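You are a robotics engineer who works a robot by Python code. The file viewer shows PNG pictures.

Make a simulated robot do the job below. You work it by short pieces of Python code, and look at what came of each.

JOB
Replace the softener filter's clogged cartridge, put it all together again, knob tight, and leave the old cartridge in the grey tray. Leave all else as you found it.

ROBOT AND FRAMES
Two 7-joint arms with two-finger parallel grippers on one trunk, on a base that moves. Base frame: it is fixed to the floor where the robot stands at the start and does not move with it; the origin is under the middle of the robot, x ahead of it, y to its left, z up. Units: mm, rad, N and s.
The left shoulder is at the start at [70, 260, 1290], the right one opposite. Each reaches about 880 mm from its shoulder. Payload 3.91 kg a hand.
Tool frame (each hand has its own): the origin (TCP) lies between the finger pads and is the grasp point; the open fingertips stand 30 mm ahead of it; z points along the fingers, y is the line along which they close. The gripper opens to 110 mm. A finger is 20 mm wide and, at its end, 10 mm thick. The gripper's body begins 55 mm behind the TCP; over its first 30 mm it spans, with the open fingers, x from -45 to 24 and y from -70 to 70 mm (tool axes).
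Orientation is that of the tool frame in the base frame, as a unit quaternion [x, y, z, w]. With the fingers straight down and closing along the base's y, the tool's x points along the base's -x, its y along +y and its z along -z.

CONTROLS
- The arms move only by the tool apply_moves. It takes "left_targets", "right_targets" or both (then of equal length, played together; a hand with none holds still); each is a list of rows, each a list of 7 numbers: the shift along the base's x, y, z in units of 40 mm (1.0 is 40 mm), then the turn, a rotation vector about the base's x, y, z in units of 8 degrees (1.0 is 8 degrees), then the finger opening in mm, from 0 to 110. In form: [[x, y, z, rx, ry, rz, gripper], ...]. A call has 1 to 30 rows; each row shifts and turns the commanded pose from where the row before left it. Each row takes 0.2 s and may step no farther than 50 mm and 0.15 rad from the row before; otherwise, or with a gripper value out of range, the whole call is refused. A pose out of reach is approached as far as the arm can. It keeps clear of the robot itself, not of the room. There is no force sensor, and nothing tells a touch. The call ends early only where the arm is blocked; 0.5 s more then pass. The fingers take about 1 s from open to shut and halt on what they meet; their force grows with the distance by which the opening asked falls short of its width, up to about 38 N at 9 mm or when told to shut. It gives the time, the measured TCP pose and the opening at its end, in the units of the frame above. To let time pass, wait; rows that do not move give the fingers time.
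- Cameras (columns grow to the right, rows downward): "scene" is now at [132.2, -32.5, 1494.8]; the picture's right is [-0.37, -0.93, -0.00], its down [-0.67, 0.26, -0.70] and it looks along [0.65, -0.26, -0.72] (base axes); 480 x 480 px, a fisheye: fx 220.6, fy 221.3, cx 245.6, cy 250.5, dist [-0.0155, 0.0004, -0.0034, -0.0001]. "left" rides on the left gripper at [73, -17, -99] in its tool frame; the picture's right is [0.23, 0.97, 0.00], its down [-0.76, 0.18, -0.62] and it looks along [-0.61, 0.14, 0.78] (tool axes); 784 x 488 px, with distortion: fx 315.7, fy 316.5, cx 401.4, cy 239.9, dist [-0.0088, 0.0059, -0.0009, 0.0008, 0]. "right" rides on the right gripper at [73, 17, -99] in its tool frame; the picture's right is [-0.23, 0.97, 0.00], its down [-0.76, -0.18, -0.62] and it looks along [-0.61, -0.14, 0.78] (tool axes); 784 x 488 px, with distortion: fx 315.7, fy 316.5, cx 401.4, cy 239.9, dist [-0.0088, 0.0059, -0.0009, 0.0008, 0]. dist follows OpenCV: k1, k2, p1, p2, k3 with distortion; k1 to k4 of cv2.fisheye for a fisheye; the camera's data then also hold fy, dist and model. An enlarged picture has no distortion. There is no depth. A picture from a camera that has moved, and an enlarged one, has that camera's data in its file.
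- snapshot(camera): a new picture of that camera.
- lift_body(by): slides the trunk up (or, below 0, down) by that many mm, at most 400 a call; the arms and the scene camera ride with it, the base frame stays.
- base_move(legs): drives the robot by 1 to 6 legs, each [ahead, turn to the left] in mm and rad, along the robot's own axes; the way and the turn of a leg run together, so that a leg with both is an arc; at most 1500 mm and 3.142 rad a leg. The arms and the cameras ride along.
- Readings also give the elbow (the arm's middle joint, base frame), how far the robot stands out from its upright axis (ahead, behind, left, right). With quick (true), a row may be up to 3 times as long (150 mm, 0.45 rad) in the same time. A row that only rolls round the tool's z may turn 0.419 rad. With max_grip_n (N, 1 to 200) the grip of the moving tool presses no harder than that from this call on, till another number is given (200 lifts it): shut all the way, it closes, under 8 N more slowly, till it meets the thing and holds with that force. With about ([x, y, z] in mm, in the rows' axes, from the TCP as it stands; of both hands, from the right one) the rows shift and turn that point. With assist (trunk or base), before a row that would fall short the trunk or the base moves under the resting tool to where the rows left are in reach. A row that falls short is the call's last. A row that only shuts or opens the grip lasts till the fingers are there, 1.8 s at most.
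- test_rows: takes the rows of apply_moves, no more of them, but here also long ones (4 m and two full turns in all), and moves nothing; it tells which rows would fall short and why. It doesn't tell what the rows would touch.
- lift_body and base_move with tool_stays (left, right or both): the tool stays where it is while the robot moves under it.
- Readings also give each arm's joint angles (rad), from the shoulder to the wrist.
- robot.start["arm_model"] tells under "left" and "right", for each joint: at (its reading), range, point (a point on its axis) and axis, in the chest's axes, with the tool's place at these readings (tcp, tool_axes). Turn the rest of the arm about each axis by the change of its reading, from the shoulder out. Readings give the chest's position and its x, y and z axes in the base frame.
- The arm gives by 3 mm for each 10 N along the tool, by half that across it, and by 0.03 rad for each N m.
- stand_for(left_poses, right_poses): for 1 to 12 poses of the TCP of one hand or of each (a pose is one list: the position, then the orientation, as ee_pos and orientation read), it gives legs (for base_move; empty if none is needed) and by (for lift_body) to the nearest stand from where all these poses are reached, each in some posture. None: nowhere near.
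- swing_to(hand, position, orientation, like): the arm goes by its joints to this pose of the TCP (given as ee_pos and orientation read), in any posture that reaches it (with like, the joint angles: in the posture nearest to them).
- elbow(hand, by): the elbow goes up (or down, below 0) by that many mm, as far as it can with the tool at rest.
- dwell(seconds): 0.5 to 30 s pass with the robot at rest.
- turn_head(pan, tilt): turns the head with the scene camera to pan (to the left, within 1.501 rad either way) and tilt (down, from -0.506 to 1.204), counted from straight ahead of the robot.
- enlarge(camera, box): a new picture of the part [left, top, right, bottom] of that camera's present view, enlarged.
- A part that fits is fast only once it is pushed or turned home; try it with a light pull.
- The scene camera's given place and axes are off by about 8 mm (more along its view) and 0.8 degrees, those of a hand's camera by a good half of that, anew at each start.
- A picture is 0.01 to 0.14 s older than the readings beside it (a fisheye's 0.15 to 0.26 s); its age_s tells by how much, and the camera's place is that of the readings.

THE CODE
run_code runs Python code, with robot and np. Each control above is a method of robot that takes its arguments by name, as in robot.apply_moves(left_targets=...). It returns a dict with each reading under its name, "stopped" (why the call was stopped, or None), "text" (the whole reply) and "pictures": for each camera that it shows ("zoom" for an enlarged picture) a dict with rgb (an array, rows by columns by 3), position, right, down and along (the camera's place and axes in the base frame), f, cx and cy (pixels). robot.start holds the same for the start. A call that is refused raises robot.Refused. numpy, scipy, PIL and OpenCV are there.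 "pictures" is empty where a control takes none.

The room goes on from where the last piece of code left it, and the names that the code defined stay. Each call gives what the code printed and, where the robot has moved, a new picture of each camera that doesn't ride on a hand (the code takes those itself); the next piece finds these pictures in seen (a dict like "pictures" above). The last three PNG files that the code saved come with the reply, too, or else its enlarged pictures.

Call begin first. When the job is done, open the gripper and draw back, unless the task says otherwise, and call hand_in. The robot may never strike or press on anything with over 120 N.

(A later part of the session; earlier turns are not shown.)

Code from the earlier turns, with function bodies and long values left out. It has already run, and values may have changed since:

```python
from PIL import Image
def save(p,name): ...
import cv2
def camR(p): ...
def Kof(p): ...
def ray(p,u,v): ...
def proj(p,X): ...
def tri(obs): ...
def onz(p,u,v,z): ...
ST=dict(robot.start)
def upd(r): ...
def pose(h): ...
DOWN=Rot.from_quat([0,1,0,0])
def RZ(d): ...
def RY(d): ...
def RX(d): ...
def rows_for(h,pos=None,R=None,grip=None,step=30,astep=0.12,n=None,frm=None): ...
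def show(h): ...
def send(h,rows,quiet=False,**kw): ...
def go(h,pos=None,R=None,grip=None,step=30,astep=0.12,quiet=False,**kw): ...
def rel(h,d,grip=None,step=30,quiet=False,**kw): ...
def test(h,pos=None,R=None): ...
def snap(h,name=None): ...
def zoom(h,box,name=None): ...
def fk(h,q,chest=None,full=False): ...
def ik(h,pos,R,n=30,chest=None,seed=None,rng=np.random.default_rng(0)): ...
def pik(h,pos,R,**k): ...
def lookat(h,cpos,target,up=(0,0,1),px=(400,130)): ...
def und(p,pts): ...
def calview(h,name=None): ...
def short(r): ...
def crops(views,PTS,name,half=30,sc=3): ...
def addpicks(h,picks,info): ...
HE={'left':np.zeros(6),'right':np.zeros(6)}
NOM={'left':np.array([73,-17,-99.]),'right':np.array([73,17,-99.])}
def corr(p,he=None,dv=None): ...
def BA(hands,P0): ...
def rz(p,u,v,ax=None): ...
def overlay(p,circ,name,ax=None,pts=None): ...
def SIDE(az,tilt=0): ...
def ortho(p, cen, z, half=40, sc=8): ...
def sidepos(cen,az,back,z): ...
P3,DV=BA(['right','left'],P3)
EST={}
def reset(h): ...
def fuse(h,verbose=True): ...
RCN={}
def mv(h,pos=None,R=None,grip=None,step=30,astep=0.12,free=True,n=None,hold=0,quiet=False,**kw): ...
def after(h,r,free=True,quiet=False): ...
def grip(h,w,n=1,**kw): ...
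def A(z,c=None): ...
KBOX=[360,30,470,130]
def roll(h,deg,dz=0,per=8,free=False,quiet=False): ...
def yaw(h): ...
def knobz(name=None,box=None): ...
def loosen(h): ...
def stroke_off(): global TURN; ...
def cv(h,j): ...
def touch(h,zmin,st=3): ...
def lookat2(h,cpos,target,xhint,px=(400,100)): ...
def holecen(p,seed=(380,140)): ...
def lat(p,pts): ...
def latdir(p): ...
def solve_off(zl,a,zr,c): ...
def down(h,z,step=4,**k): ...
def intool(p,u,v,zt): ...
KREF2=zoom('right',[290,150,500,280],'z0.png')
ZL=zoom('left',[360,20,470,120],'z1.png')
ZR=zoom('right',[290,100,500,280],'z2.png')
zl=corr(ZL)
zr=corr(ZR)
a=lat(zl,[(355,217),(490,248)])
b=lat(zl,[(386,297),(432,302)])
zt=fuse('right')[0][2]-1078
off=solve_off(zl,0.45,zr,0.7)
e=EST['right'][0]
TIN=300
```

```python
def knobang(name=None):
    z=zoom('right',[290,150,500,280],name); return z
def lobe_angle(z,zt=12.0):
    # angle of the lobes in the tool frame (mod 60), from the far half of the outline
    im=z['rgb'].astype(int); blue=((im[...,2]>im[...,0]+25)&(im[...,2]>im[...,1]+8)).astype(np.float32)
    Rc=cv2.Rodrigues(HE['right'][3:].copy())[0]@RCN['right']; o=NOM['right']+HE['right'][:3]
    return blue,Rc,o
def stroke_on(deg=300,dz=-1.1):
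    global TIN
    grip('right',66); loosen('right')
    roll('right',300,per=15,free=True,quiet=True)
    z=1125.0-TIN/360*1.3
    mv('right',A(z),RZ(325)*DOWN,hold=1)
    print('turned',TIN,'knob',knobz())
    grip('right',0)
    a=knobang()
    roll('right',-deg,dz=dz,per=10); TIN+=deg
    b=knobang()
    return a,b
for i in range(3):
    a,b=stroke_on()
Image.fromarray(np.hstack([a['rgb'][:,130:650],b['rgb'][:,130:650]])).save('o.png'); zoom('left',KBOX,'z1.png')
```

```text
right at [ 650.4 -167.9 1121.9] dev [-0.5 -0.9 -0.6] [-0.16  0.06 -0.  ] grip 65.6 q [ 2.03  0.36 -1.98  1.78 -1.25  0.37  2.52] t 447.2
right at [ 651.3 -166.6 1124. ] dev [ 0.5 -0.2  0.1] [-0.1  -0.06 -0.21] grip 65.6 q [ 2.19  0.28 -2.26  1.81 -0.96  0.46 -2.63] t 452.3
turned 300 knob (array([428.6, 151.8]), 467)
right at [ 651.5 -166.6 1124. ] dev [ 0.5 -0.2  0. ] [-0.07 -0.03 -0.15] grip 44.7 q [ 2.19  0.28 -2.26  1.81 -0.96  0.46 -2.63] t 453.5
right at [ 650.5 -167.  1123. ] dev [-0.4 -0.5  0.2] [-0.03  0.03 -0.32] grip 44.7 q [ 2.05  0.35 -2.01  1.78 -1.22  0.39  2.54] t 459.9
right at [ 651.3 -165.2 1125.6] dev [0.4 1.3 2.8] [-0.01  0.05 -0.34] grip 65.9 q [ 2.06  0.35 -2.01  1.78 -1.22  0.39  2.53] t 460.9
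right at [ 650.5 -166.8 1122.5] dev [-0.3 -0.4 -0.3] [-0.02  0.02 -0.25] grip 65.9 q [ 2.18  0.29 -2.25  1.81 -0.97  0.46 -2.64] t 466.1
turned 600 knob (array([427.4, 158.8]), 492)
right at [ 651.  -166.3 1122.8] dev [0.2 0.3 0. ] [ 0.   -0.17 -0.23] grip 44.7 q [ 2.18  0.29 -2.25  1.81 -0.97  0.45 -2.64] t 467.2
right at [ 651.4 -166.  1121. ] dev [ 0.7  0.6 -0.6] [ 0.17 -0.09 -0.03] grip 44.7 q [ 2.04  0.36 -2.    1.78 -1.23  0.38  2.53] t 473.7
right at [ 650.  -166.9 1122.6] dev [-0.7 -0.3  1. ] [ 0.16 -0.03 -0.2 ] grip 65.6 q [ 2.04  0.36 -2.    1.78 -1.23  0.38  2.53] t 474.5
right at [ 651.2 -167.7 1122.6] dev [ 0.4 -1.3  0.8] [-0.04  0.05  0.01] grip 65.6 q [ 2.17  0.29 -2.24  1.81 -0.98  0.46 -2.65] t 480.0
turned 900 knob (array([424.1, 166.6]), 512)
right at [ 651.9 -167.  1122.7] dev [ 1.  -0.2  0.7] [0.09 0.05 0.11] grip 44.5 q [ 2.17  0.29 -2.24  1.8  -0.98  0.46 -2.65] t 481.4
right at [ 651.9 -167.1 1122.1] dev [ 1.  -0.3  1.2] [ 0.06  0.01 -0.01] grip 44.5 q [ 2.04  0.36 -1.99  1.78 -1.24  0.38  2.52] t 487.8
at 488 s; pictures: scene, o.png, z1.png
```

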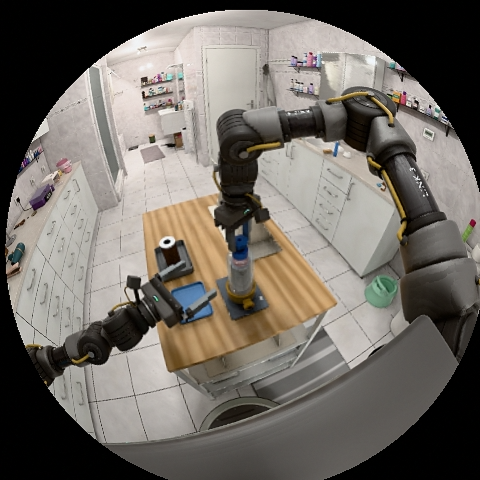

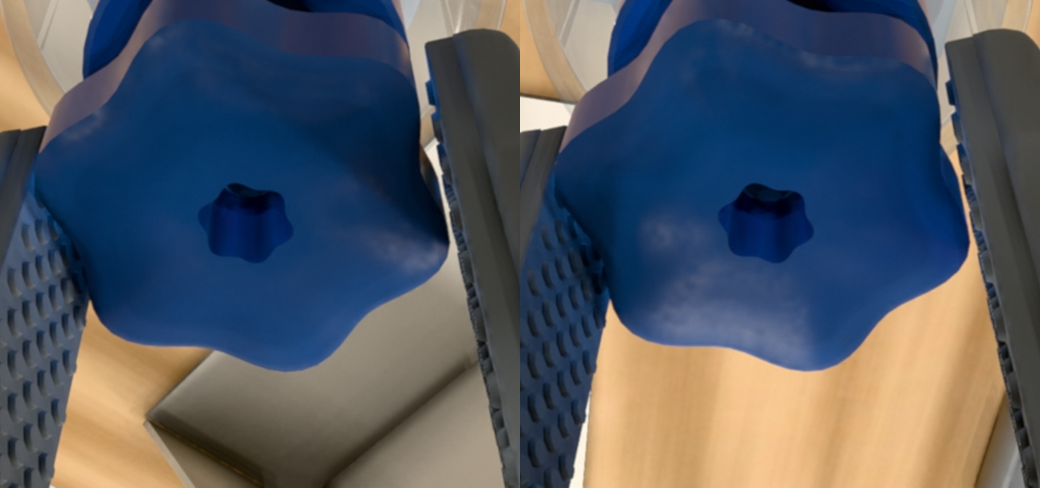

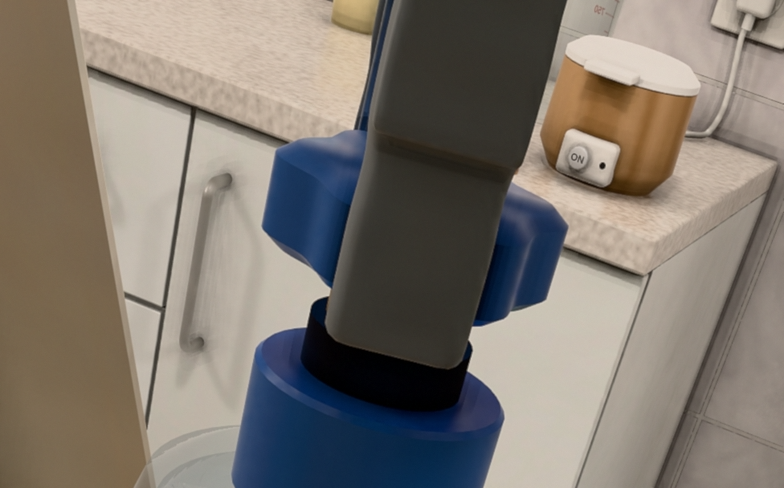

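```python
def lobe_angle(z,zt=12.5):
    im=z['rgb'].astype(np.float32); blue=np.clip((im[...,2]-im[...,0])/30,0,1)
    Rc=cv2.Rodrigues(HE['right'][3:].copy())[0]@RCN['right']; o=NOM['right']+HE['right'][:3]
    th=np.radians(np.arange(180-60,180+60,1.0)); r=np.arange(15,27,0.1); T,Rr=np.meshgrid(th,r)
    X=np.stack([0.5+Rr*np.cos(T),0.2+Rr*np.sin(T),np.full_like(T,zt)],-1); c=(X-o)@Rc
    u=(z['cx']+z['f']*c[...,0]/c[...,2]).astype(np.float32); v=(z['cy']+z['f']*c[...,1]/c[...,2]).astype(np.float32)
    m=cv2.remap(blue,u,v,cv2.INTER_LINEAR); rad=15+0.1*np.cumprod(m>0.5,0).sum(0)
    Am=np.stack([np.cos(6*th),np.sin(6*th),np.ones_like(th),np.cos(th),np.sin(th)],1); k=np.linalg.lstsq(Am,rad,rcond=None)[0]
    return round(float(np.degrees(np.arctan2(k[1],k[0]))/6),1),round(float(np.hypot(k[0],k[1])),2)
print(lobe_angle(a),lobe_angle(b))
a,b=stroke_on(deg=180,dz=-0.6); print(lobe_angle(a),lobe_angle(b),knobz('z0.png'))
L0a=lobe_angle(b)[0]
for i in range(8):
    roll('right',-12,dz=-0.04,per=4,quiet=True); TIN+=12
    upd(robot.dwell(seconds=0.5))
    lag=np.degrees((fuse('right')[1]*EST['right'][1].inv()).as_rotvec())[2]; la=lobe_angle(knobang('z1.png'))
    print(TIN,'lag',lag.round(2),'lobe',la,'grip',ST['right_grip_width'])
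    if lag>1.2 or abs(la[0]-L0a)>2.5: break
```

```text
(-2.6, 1.82) (-2.9, 1.81)
right at [ 652.3 -166.2 1122.7] dev [1.3 0.6 1.8] [ 0.07 -0.04 -0.06] grip 65.4 q [ 2.04  0.36 -1.99  1.77 -1.24  0.38  2.52] t 488.7
right at [ 650.6 -167.9 1120.3] dev [-0.2 -1.5 -0.4] [-0.06  0.04  0.09] grip 65.4 q [ 2.17  0.29 -2.23  1.81 -0.99  0.44 -2.65] t 493.8
turned 1200 knob (array([424.2, 173.4]), 512)
right at [ 650.9 -166.4 1119.1] dev [ 0.2  0.5 -1.4] [ 0.08 -0.06  0.04] grip 45.0 q [ 2.16  0.29 -2.23  1.81 -0.99  0.44 -2.65] t 494.9
right at [ 649.7 -166.  1119.4] dev [-1.   0.9 -0.6] [-0.18  0.03  0.02] grip 45.0 q [ 2.04  0.36 -2.01  1.78 -1.22  0.37  0.44] t 498.9
(-1.8, 1.88) (-1.9, 1.88) (array([424.4, 178.6]), 447)
1392 lag 0.05 lobe (-1.9, 1.91) grip 45.0
1404 lag -0.13 lobe (-8.7, 0.91) grip 45.0
at 502 s; pictures: scene, z0.png, z1.png
```

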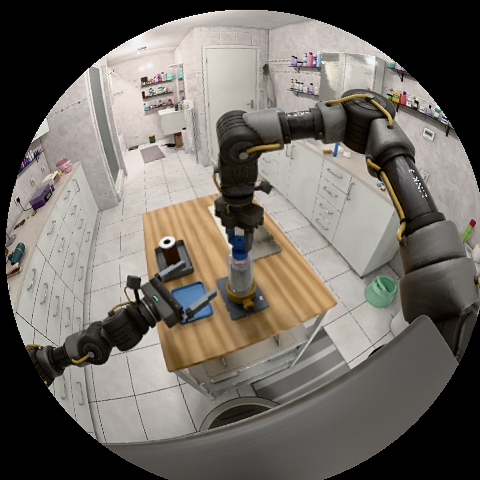

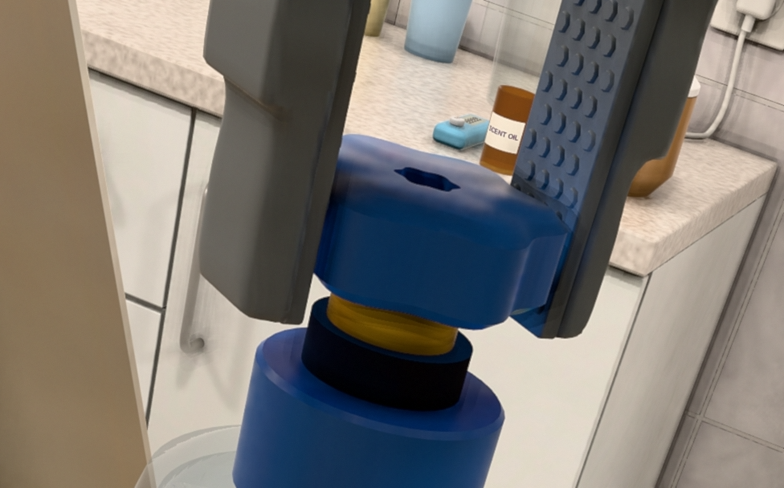

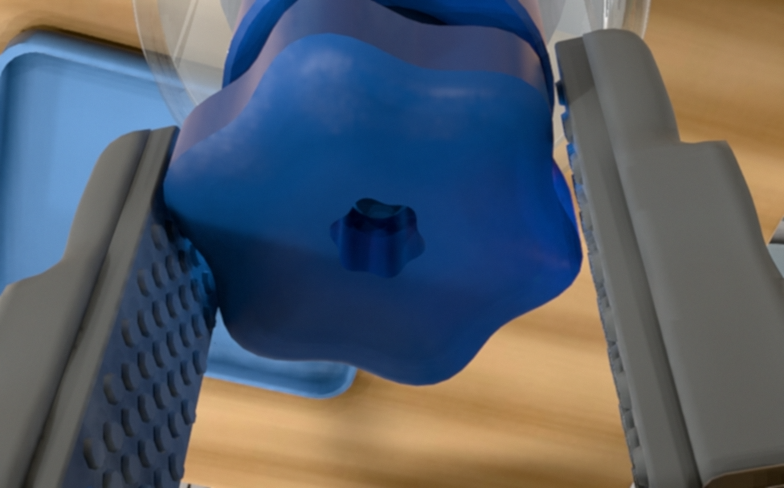

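```python
def lobe_angle(z,zt=12.5):
    im=z['rgb'].astype(np.float32); blue=((im[...,2]-im[...,0]>15)&(im[...,0]<0.42*im[...,2]+8)&(im[...,1]<0.66*im[...,2])).astype(np.float32)
    blue=cv2.morphologyEx(blue,cv2.MORPH_CLOSE,np.ones((5,5)))
    Rc=cv2.Rodrigues(HE['right'][3:].copy())[0]@RCN['right']; o=NOM['right']+HE['right'][:3]
    th=np.radians(np.arange(180-60,180+60,1.0)); r=np.arange(17,27,0.1); T,Rr=np.meshgrid(th,r)
    X=np.stack([0.5+Rr*np.cos(T),0.2+Rr*np.sin(T),np.full_like(T,zt)],-1); c=(X-o)@Rc
    u=(z['cx']+z['f']*c[...,0]/c[...,2]).astype(np.float32); v=(z['cy']+z['f']*c[...,1]/c[...,2]).astype(np.float32)
    m=cv2.remap(blue,u,v,cv2.INTER_LINEAR)>0.5; rad=17+0.1*(len(r)-np.argmax(m[::-1],0))
    Am=np.stack([np.cos(6*th),np.sin(6*th),np.ones_like(th),np.cos(th),np.sin(th)],1); k=np.linalg.lstsq(Am,rad,rcond=None)[0]
    return round(float(np.degrees(np.arctan2(k[1],k[0]))/6),1),round(float(np.hypot(k[0],k[1])),2)
print(lobe_angle(b),lobe_angle(knobang()))
for i in range(5):
    roll('right',-12,dz=-0.04,per=4,quiet=True); TIN+=12
    upd(robot.dwell(seconds=0.5))
    lag=np.degrees((fuse('right')[1]*EST['right'][1].inv()).as_rotvec())[2]; la=lobe_angle(knobang('z1.png'))
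    print(TIN,'lag',lag.round(2),'lobe',la,'grip',ST['right_grip_width'])
    if lag>1.2 or abs(la[0]-L0a)>2.5: break
zoom('left',KBOX,'z2.png')
```

```text
(-2.0, 1.9) (-6.8, 0.89)
1416 lag 0.17 lobe (-3.6, 1.56) grip 45.0
1428 lag 0.21 lobe (1.0, 1.25) grip 45.0
at 505 s; pictures: scene, z1.png, z2.png
```

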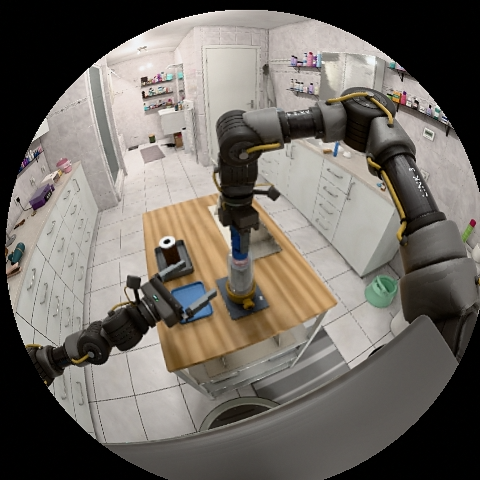

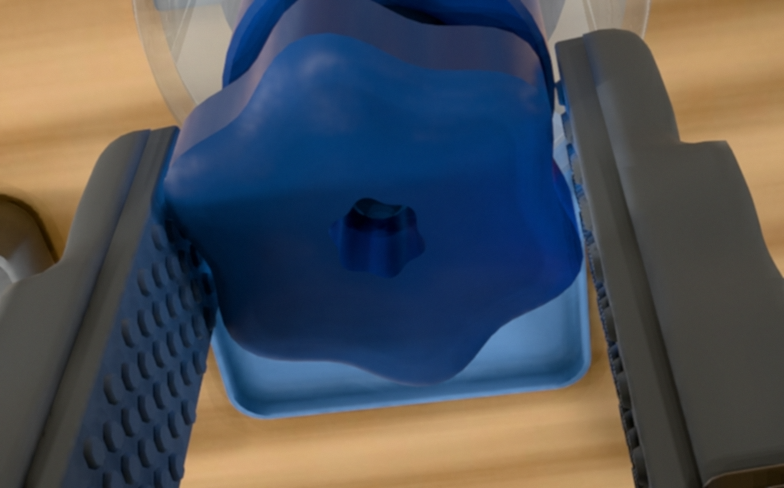

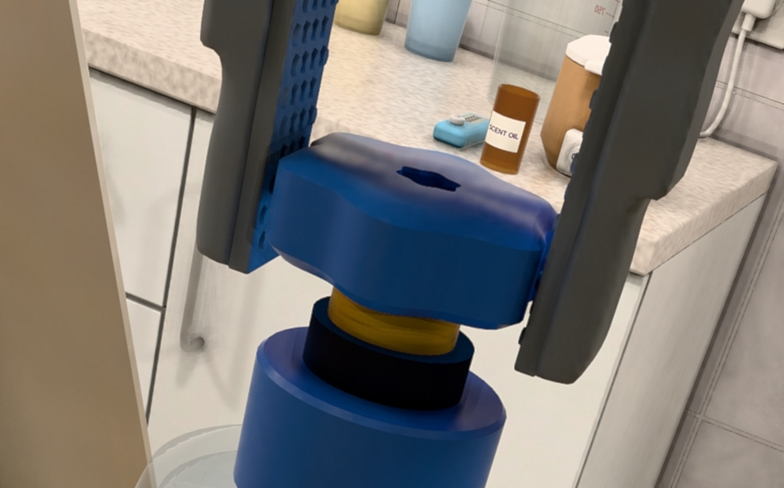

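```python
def lobe_angle(z,zt=12.5):
    im=cv2.GaussianBlur(z['rgb'].astype(np.float32),(0,0),1.0)
    Rc=cv2.Rodrigues(HE['right'][3:].copy())[0]@RCN['right']; o=NOM['right']+HE['right'][:3]
    th=np.radians(np.arange(180-60,180+60,1.0)); r=np.arange(18.5,26.5,0.1); T,Rr=np.meshgrid(th,r)
    X=np.stack([0.0+Rr*np.cos(T),0.0+Rr*np.sin(T),np.full_like(T,zt)],-1); c=(X-o)@Rc
    u=(z['cx']+z['f']*c[...,0]/c[...,2]).astype(np.float32); v=(z['cy']+z['f']*c[...,1]/c[...,2]).astype(np.float32)
    m=cv2.remap(im,u,v,cv2.INTER_LINEAR); g=np.linalg.norm(np.diff(m,axis=0),axis=2); rad=r[np.argmax(g,0)]
    Am=np.stack([np.cos(6*th),np.sin(6*th),np.ones_like(th),np.cos(th),np.sin(th)],1); w=np.ones(len(th))
    for it in range(8):
        k=np.linalg.lstsq(Am*w[:,None],rad*w,rcond=None)[0]; w=1/np.sqrt(1+((Am@k-rad)/0.3)**2)
    return round(float(np.degrees(np.arctan2(k[1],k[0]))/6),1),round(float(np.hypot(k[0],k[1])),2)
L0a=lobe_angle(b)[0]; print(lobe_angle(b),lobe_angle(knobang()))
for i in range(6):
    roll('right',-10,dz=-0.03,per=4,quiet=True); TIN+=10
    upd(robot.dwell(seconds=0.5))
    lag=np.degrees((fuse('right')[1]*EST['right'][1].inv()).as_rotvec())[2]; la=lobe_angle(knobang('z1.png'))
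    print(TIN,'yaw',yaw('right'),'lag',lag.round(2),'lobe',la,'grip',ST['right_grip_width'])
    if lag>1.2 or abs(la[0]-L0a)>2.5: break
zoom('left',KBOX,'z2.png')
```

```text
(-2.3, 1.88) (-0.5, 2.8)
1438 yaw 87.0 lag 0.23 lobe (-2.7, 1.9) grip 45.0
1448 yaw 77.0 lag 0.35 lobe (-2.6, 1.91) grip 45.0
1458 yaw 67.0 lag 0.35 lobe (-2.6, 1.87) grip 45.0
1468 yaw 57.0 lag 0.37 lobe (-2.8, 1.9) grip 45.0
1478 yaw 47.0 lag 0.71 lobe (-2.9, 1.88) grip 45.0
1488 yaw 37.0 lag 0.35 lobe (-3.1, 1.88) grip 45.0
at 514 s; pictures: scene, z1.png, z2.png
```

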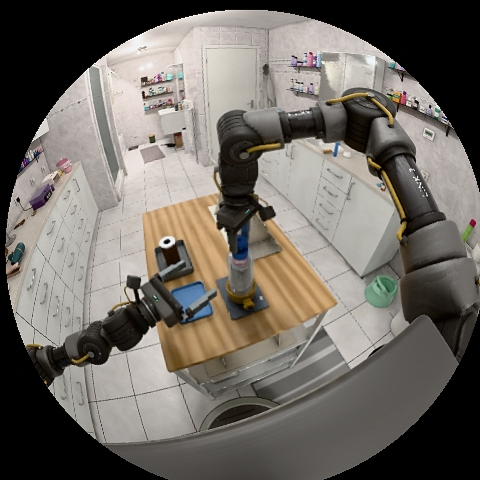

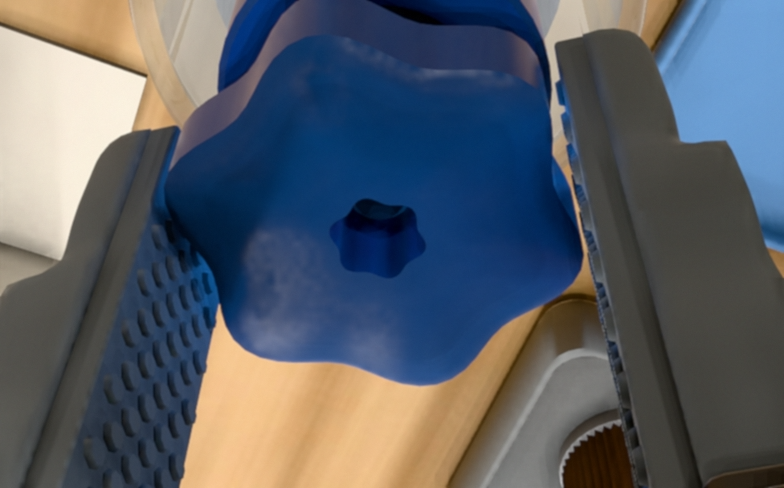

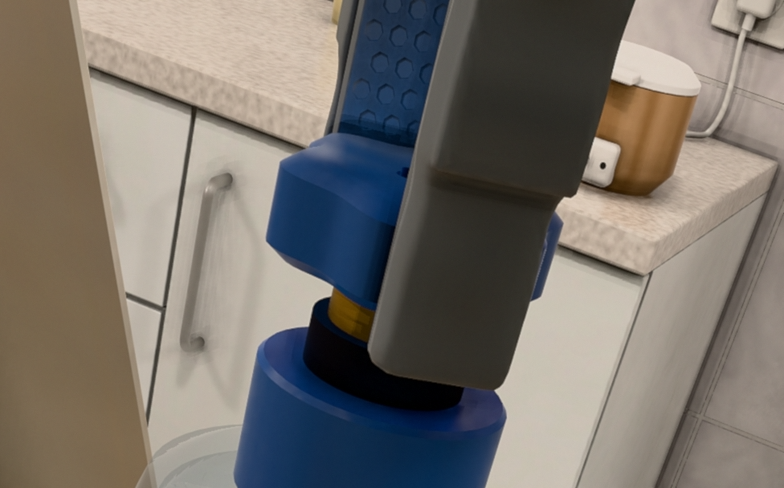

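```python
grip('right',66); loosen('right')
roll('right',120,per=15,free=True,quiet=True)
mv('right',A(1120),RZ(157)*DOWN,hold=1); mv('right',A(1120),RZ(157)*DOWN,hold=1)
print(knobz('z0.png'))
grip('right',0)
L0a=lobe_angle(knobang())[0]; print(L0a)
for i in range(6):
    roll('right',-8,dz=-0.02,per=4,quiet=True); TIN+=8
    upd(robot.dwell(seconds=0.5))
    lag=np.degrees((fuse('right')[1]*EST['right'][1].inv()).as_rotvec())[2]; la=lobe_angle(knobang('z1.png'))
    print(TIN,'yaw',yaw('right'),'lag',lag.round(2),'lobe',la,'grip',ST['right_grip_width'])
    if lag>1.3 or abs(la[0]-L0a)>3: break
zoom('left',KBOX,'z2.png')
```

```text
right at [ 650.6 -167.8 1119.9] dev [-0.2 -0.9  0.3] [-0.05 -0.23 -0.21] grip 65.8 q [ 2.04  0.36 -1.99  1.78 -1.24  0.37  2.32] t 514.5
right at [ 651.1 -166.3 1120.4] dev [0.3 0.1 0.4] [-0.08 -0.17  0.2 ] grip 65.8 q [ 2.15  0.3  -2.2   1.81 -1.02  0.43  0.28] t 517.0
right at [ 650.5 -165.5 1120.8] dev [-0.3  0.9  0.8] [-0.08 -0.16  0.13] grip 65.8 q [ 2.15  0.3  -2.2   1.81 -1.03  0.43  0.28] t 517.7
(array([423.2, 180.3]), 488)
right at [ 649.7 -166.9 1121.2] dev [-1.  -0.7  0.9] [-0.27 -0.02 -0.07] grip 44.7 q [ 2.15  0.3  -2.2   1.8  -1.03  0.44  0.28] t 518.8
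-3.9
1496 yaw 149.0 lag 0.57 lobe (-4.2, 1.87) grip 44.7
1504 yaw 141.0 lag 0.51 lobe (-4.6, 1.85) grip 44.7
1512 yaw 133.0 lag 0.68 lobe (-4.7, 1.83) grip 44.7
1520 yaw 125.0 lag 0.24 lobe (-14.0, 1.68) grip 43.9
at 524 s; pictures: scene, z0.png, z1.png, z2.png
```

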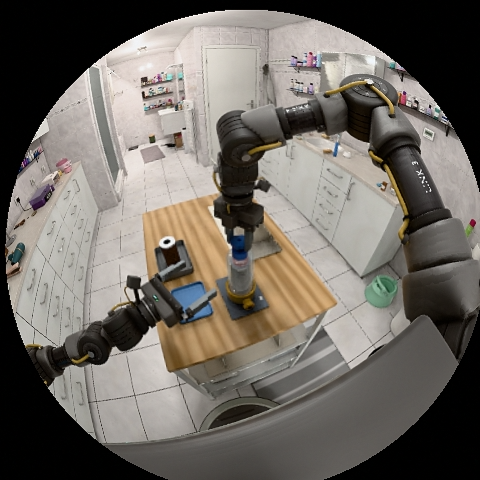

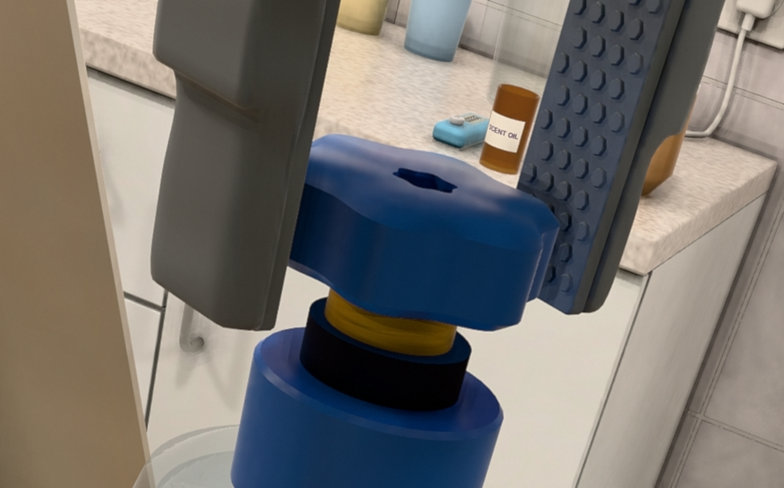

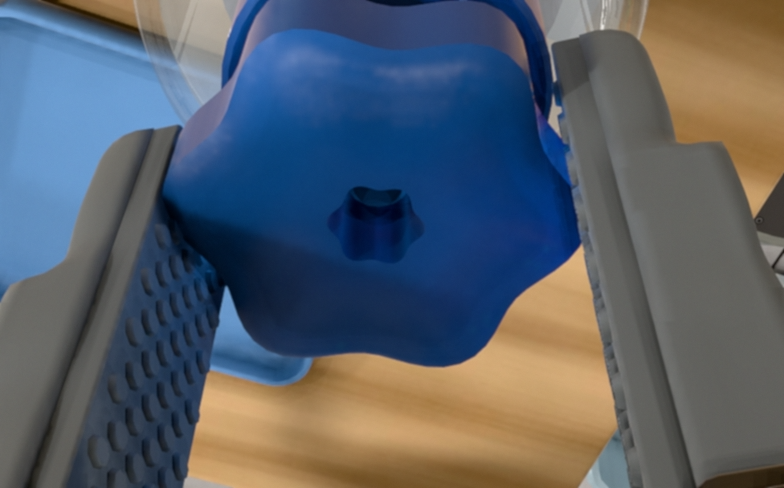

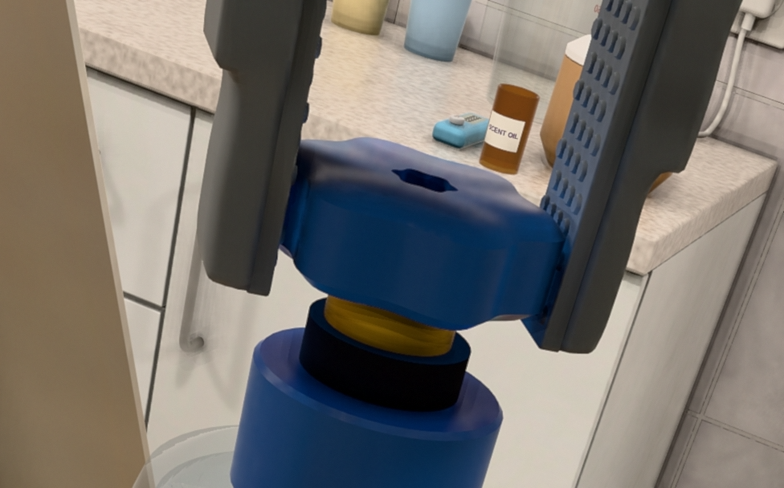

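```python
grip('right',66); loosen('right')
# lobes are at -14 in the tool frame; turning the hand clockwise by 16 more puts two lobes square to the pads
mv('right',A(1120),RZ(125+44)*DOWN,hold=1); mv('right',A(1120),RZ(169)*DOWN,hold=1)
grip('right',0)
L0a=lobe_angle(knobang('z0.png')); print(L0a,ST['right_grip_width'])
```

```text
right at [ 650.7 -164.2 1119.4] dev [ 0.   1.9 -0.8] [0.08 0.06 0.22] grip 65.9 q [ 2.12  0.32 -2.14  1.8  -1.09  0.42  0.82] t 524.6
right at [ 650.7 -167.6 1120.1] dev [-0.1 -1.2  0.1] [-0.22 -0.2  -0.14] grip 65.9 q [ 2.16  0.3  -2.22  1.81 -1.    0.44  0.08] t 526.4
right at [ 650.7 -167.4 1120.3] dev [-0.1 -1.   0.3] [-0.09 -0.17 -0.25] grip 65.9 q [ 2.16  0.3  -2.22  1.81 -1.    0.44  0.08] t 526.9
right at [ 651.4 -166.7 1120.4] dev [0.7 0.  0.3] [ 0.07 -0.13 -0.03] grip 44.8 q [ 2.16  0.3  -2.22  1.81 -1.    0.44  0.08] t 528.1
(-28.0, 1.86) 44.8
at 528 s; pictures: scene, z0.png
```

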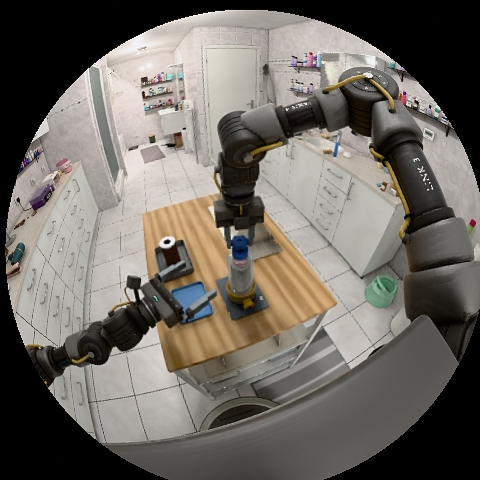

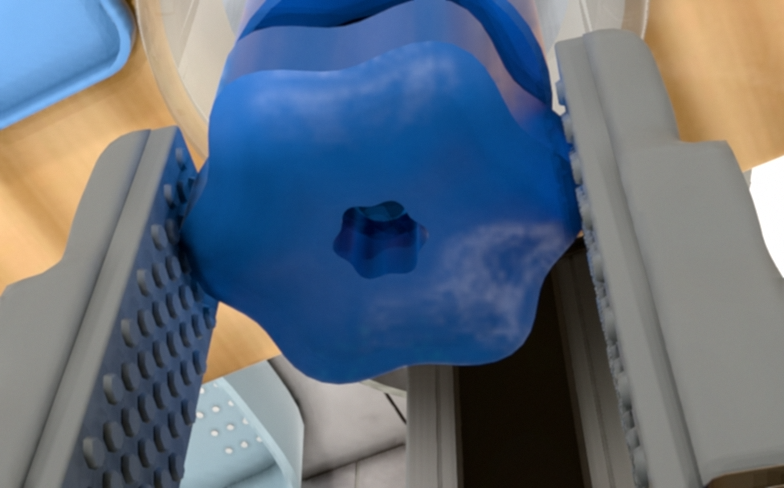

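```python
prev=L0a[0]; moved=0
for i in range(7):
    roll('right',-6,dz=0,per=3,quiet=True)
    upd(robot.dwell(seconds=0.5))
    lag=np.degrees((fuse('right')[1]*EST['right'][1].inv()).as_rotvec())[2]; la=lobe_angle(knobang('z1.png'))
    slip=-((la[0]-prev+30)%60-30); prev=la[0]; moved+=6-slip
    print('yaw',yaw('right'),'lag',lag.round(2),'lobe',la,'slip',round(slip,1),'knob moved',round(moved-lag,1),'grip',ST['right_grip_width'])
    if lag>1.5: break
zoom('left',KBOX,'z2.png')
```

```text
yaw 162.9 lag 0.64 lobe (-28.2, 1.84) slip 0.2 knob moved 5.2 grip 44.8
yaw 156.9 lag 0.57 lobe (-28.4, 1.87) slip 0.2 knob moved 11.0 grip 44.8
yaw 150.9 lag 0.76 lobe (-28.4, 1.88) slip -0.0 knob moved 16.8 grip 44.8
yaw 144.9 lag 0.7 lobe (-28.4, 1.88) slip -0.0 knob moved 22.9 grip 44.8
yaw 138.9 lag 0.87 lobe (-28.6, 1.87) slip 0.2 knob moved 28.5 grip 44.8
yaw 132.9 lag 0.35 lobe (27.5, 1.86) slip 3.9 knob moved 31.1 grip 44.8
yaw 126.9 lag 0.43 lobe (22.7, 1.86) slip 4.8 knob moved 32.3 grip 44.6
at 537 s; pictures: scene, z1.png, z2.png
```

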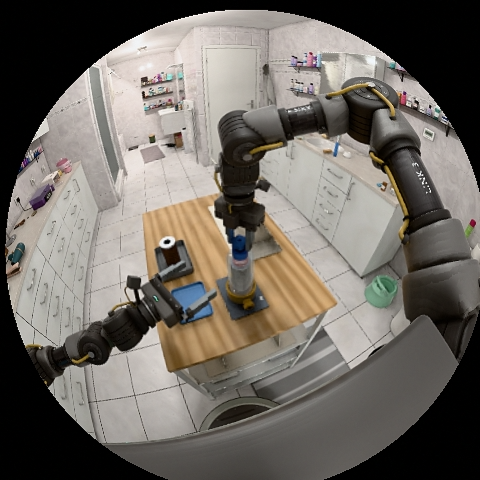

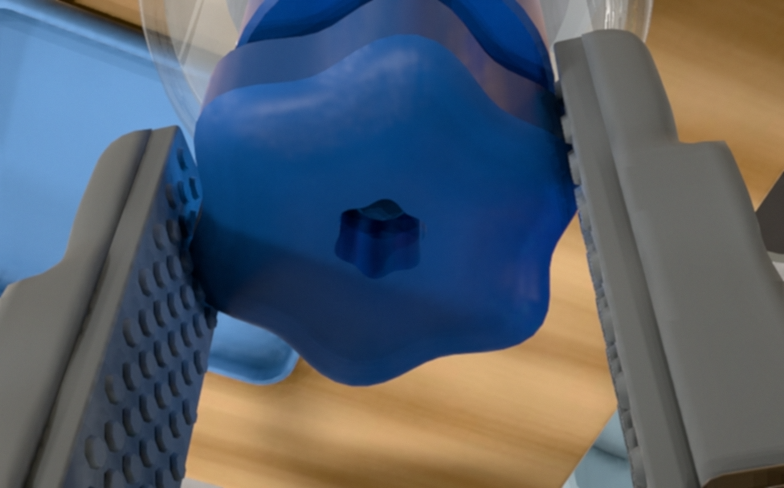

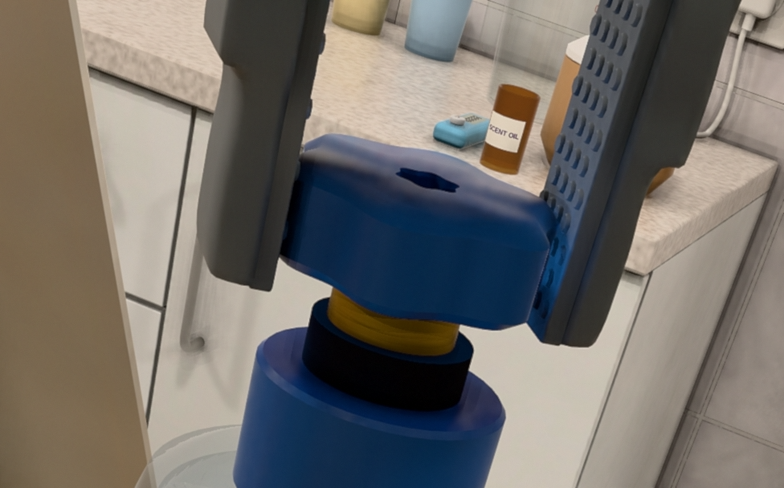

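```python
for i in range(9):
    roll('right',-6,dz=0,per=3,quiet=True)
    upd(robot.dwell(seconds=0.5))
    lag=np.degrees((fuse('right')[1]*EST['right'][1].inv()).as_rotvec())[2]; la=lobe_angle(knobang('z1.png'))
    slip=-((la[0]-prev+30)%60-30); prev=la[0]; moved+=6-slip
    print('yaw',yaw('right'),'lag',lag.round(2),'lobe',la,'slip',round(slip,1),'knob moved',round(moved-lag,1),'grip',ST['right_grip_width'])
    if lag>1.3: break
zoom('left',KBOX,'z2.png')
```

```text
yaw 120.9 lag 0.38 lobe (17.7, 1.87) slip 5.0 knob moved 33.3 grip 44.1
yaw 114.9 lag 0.83 lobe (15.7, 2.56) slip 2.0 knob moved 36.9 grip 43.4
yaw 108.9 lag 0.97 lobe (12.0, 2.44) slip 3.7 knob moved 39.0 grip 43.4
yaw 102.9 lag 1.8 lobe (11.4, 2.47) slip 0.6 knob moved 43.6 grip 43.4
at 542 s; pictures: scene, z1.png, z2.png
```

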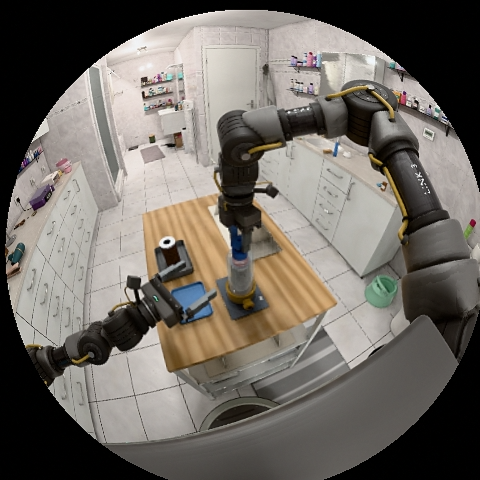

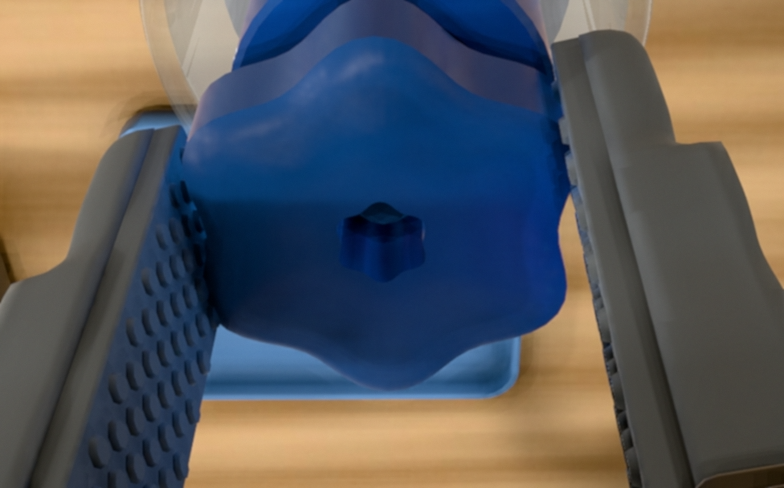

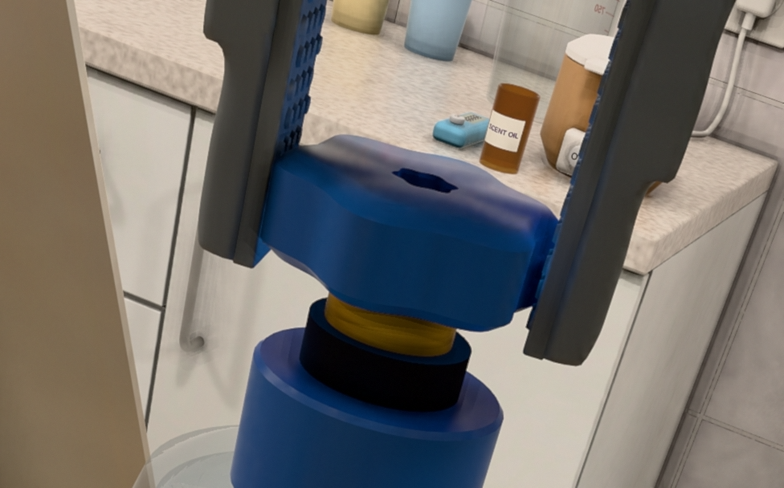

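```python
roll('right',1.5,per=3,quiet=True)
grip('right',80); loosen('right')
mv('right',A(1160),step=10); mv('right',A(1220),step=20,grip=110)
mv('right',[560,-340,1240],RZ(60)*DOWN)
upd(robot.dwell(seconds=2))
ZF=zoom('left',KBOX,'z0.png'); print(knobz())
zc=corr(ZF); k=knobz()[0]; print('knob top',rz(zc,*k))
pl=corr(snap('left')); overlay(pl,[],'l.png',pts=[P3[k] for k in ('nl','fl','nr')]+[A(1109.5)])
zoom('scene',[135,200,345,375],'z1.png')
```

```text
right at [ 651.2 -168.9 1121.6] dev [ 0.4 -2.2  1.5] [-0.06 -0.11 -0.2 ] grip 79.6 q [ 2.08  0.34 -2.08  1.79 -1.15  0.4   1.16] t 544.3
right at [ 650.2 -166.4 1158.6] dev [-0.6  0.  -1.4] [ 0.04 -0.    0.04] grip 79.6 q [ 2.15  0.34 -2.05  1.77 -1.2   0.48  1.14] t 545.5
right at [ 651.9 -168.4 1219.4] dev [ 1.1 -2.  -0.6] [ 0.05  0.02 -0.02] grip 109.8 q [ 2.26  0.32 -2.04  1.7  -1.26  0.61  1.07] t 546.8
right at [ 561.  -338.7 1239.4] dev [ 1.   1.3 -0.6] [0.09 0.08 0.02] grip 109.8 q [ 2.54  0.76 -2.23  2.07 -1.33  0.62  1.67] t 548.8
(array([420.4, 180.2]), 420)
knob top (1.4, 1108.3)
at 551 s; pictures: scene, z0.png, l.png, z1.png
```

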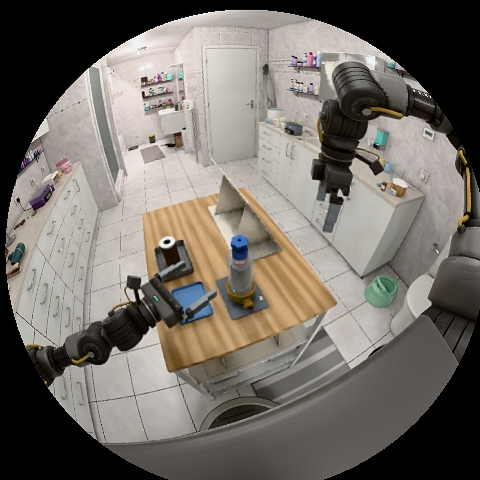

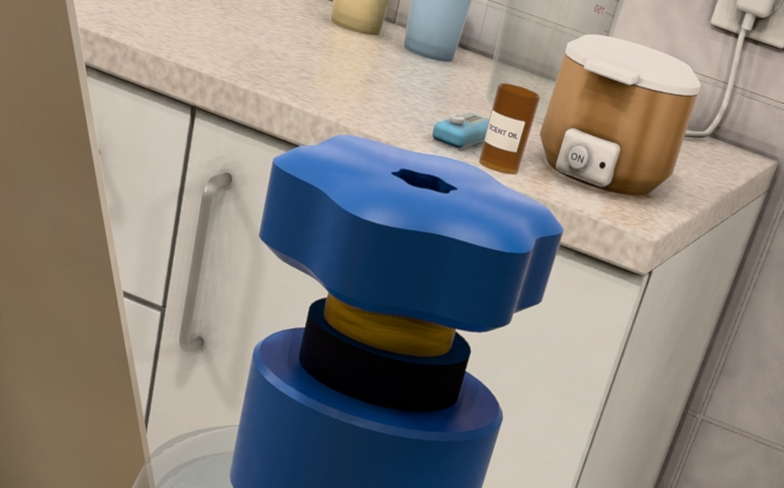

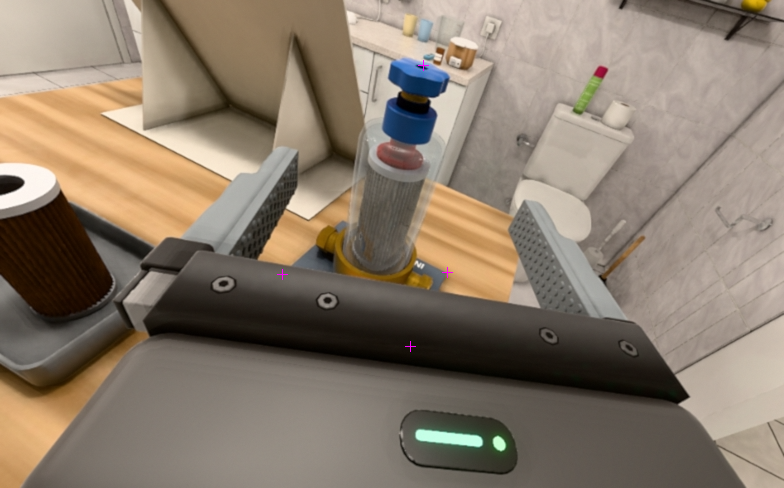

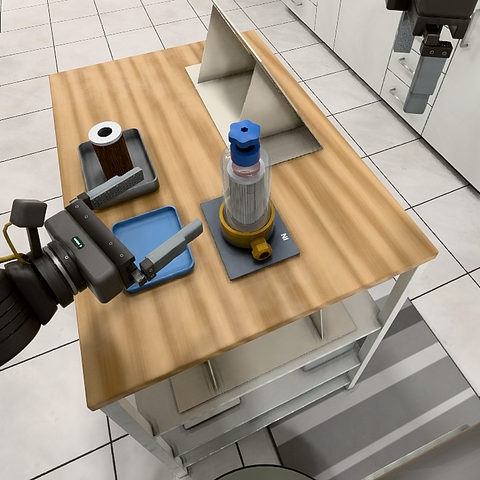

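```python
test('left',[620,150,1170],SIDE(-55,3))
mv('left',[620,150,1170],SIDE(-55,3),grip=110)
upd(robot.dwell(seconds=2))
z=zoom('scene',[135,200,345,375],'z1.png')
print('rug edge',onz(z,270,428,0),onz(z,283,478,0))
zoom('scene',[145,225,275,330],'z2.png')
```

```text
every row is in reach
left at [ 620.2  150.4 1169.8] dev [ 0.2  0.4 -0.2] [ 0.08  0.16 -0.12] grip 109.7 q [ 1.02  1.1  -1.33  2.33  0.05 -0.23 -1.92] t 552.9
rug edge [ 475.  -166.6    0. ] [ 350.8 -154.5    0. ]
at 555 s; pictures: scene, z1.png, z2.png
```

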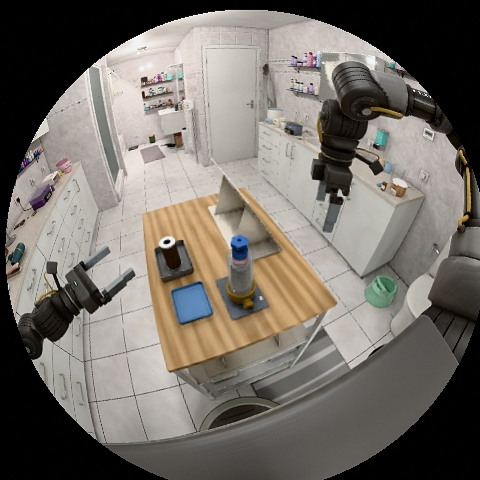

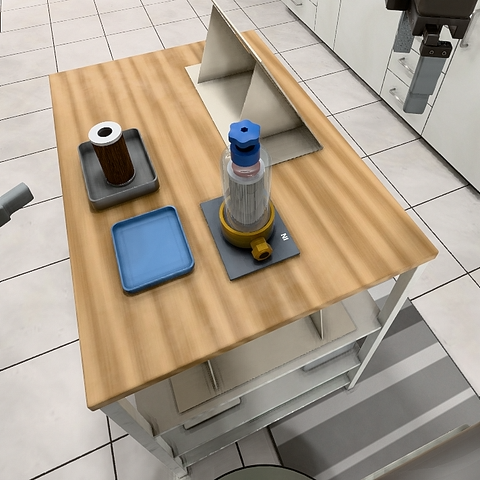

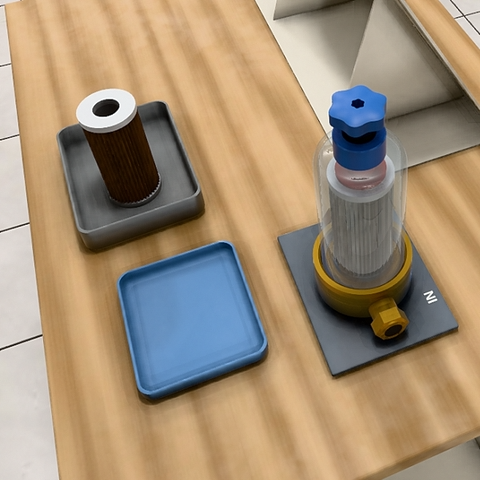

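Request:
hand_in()

```text
Handed in.
```

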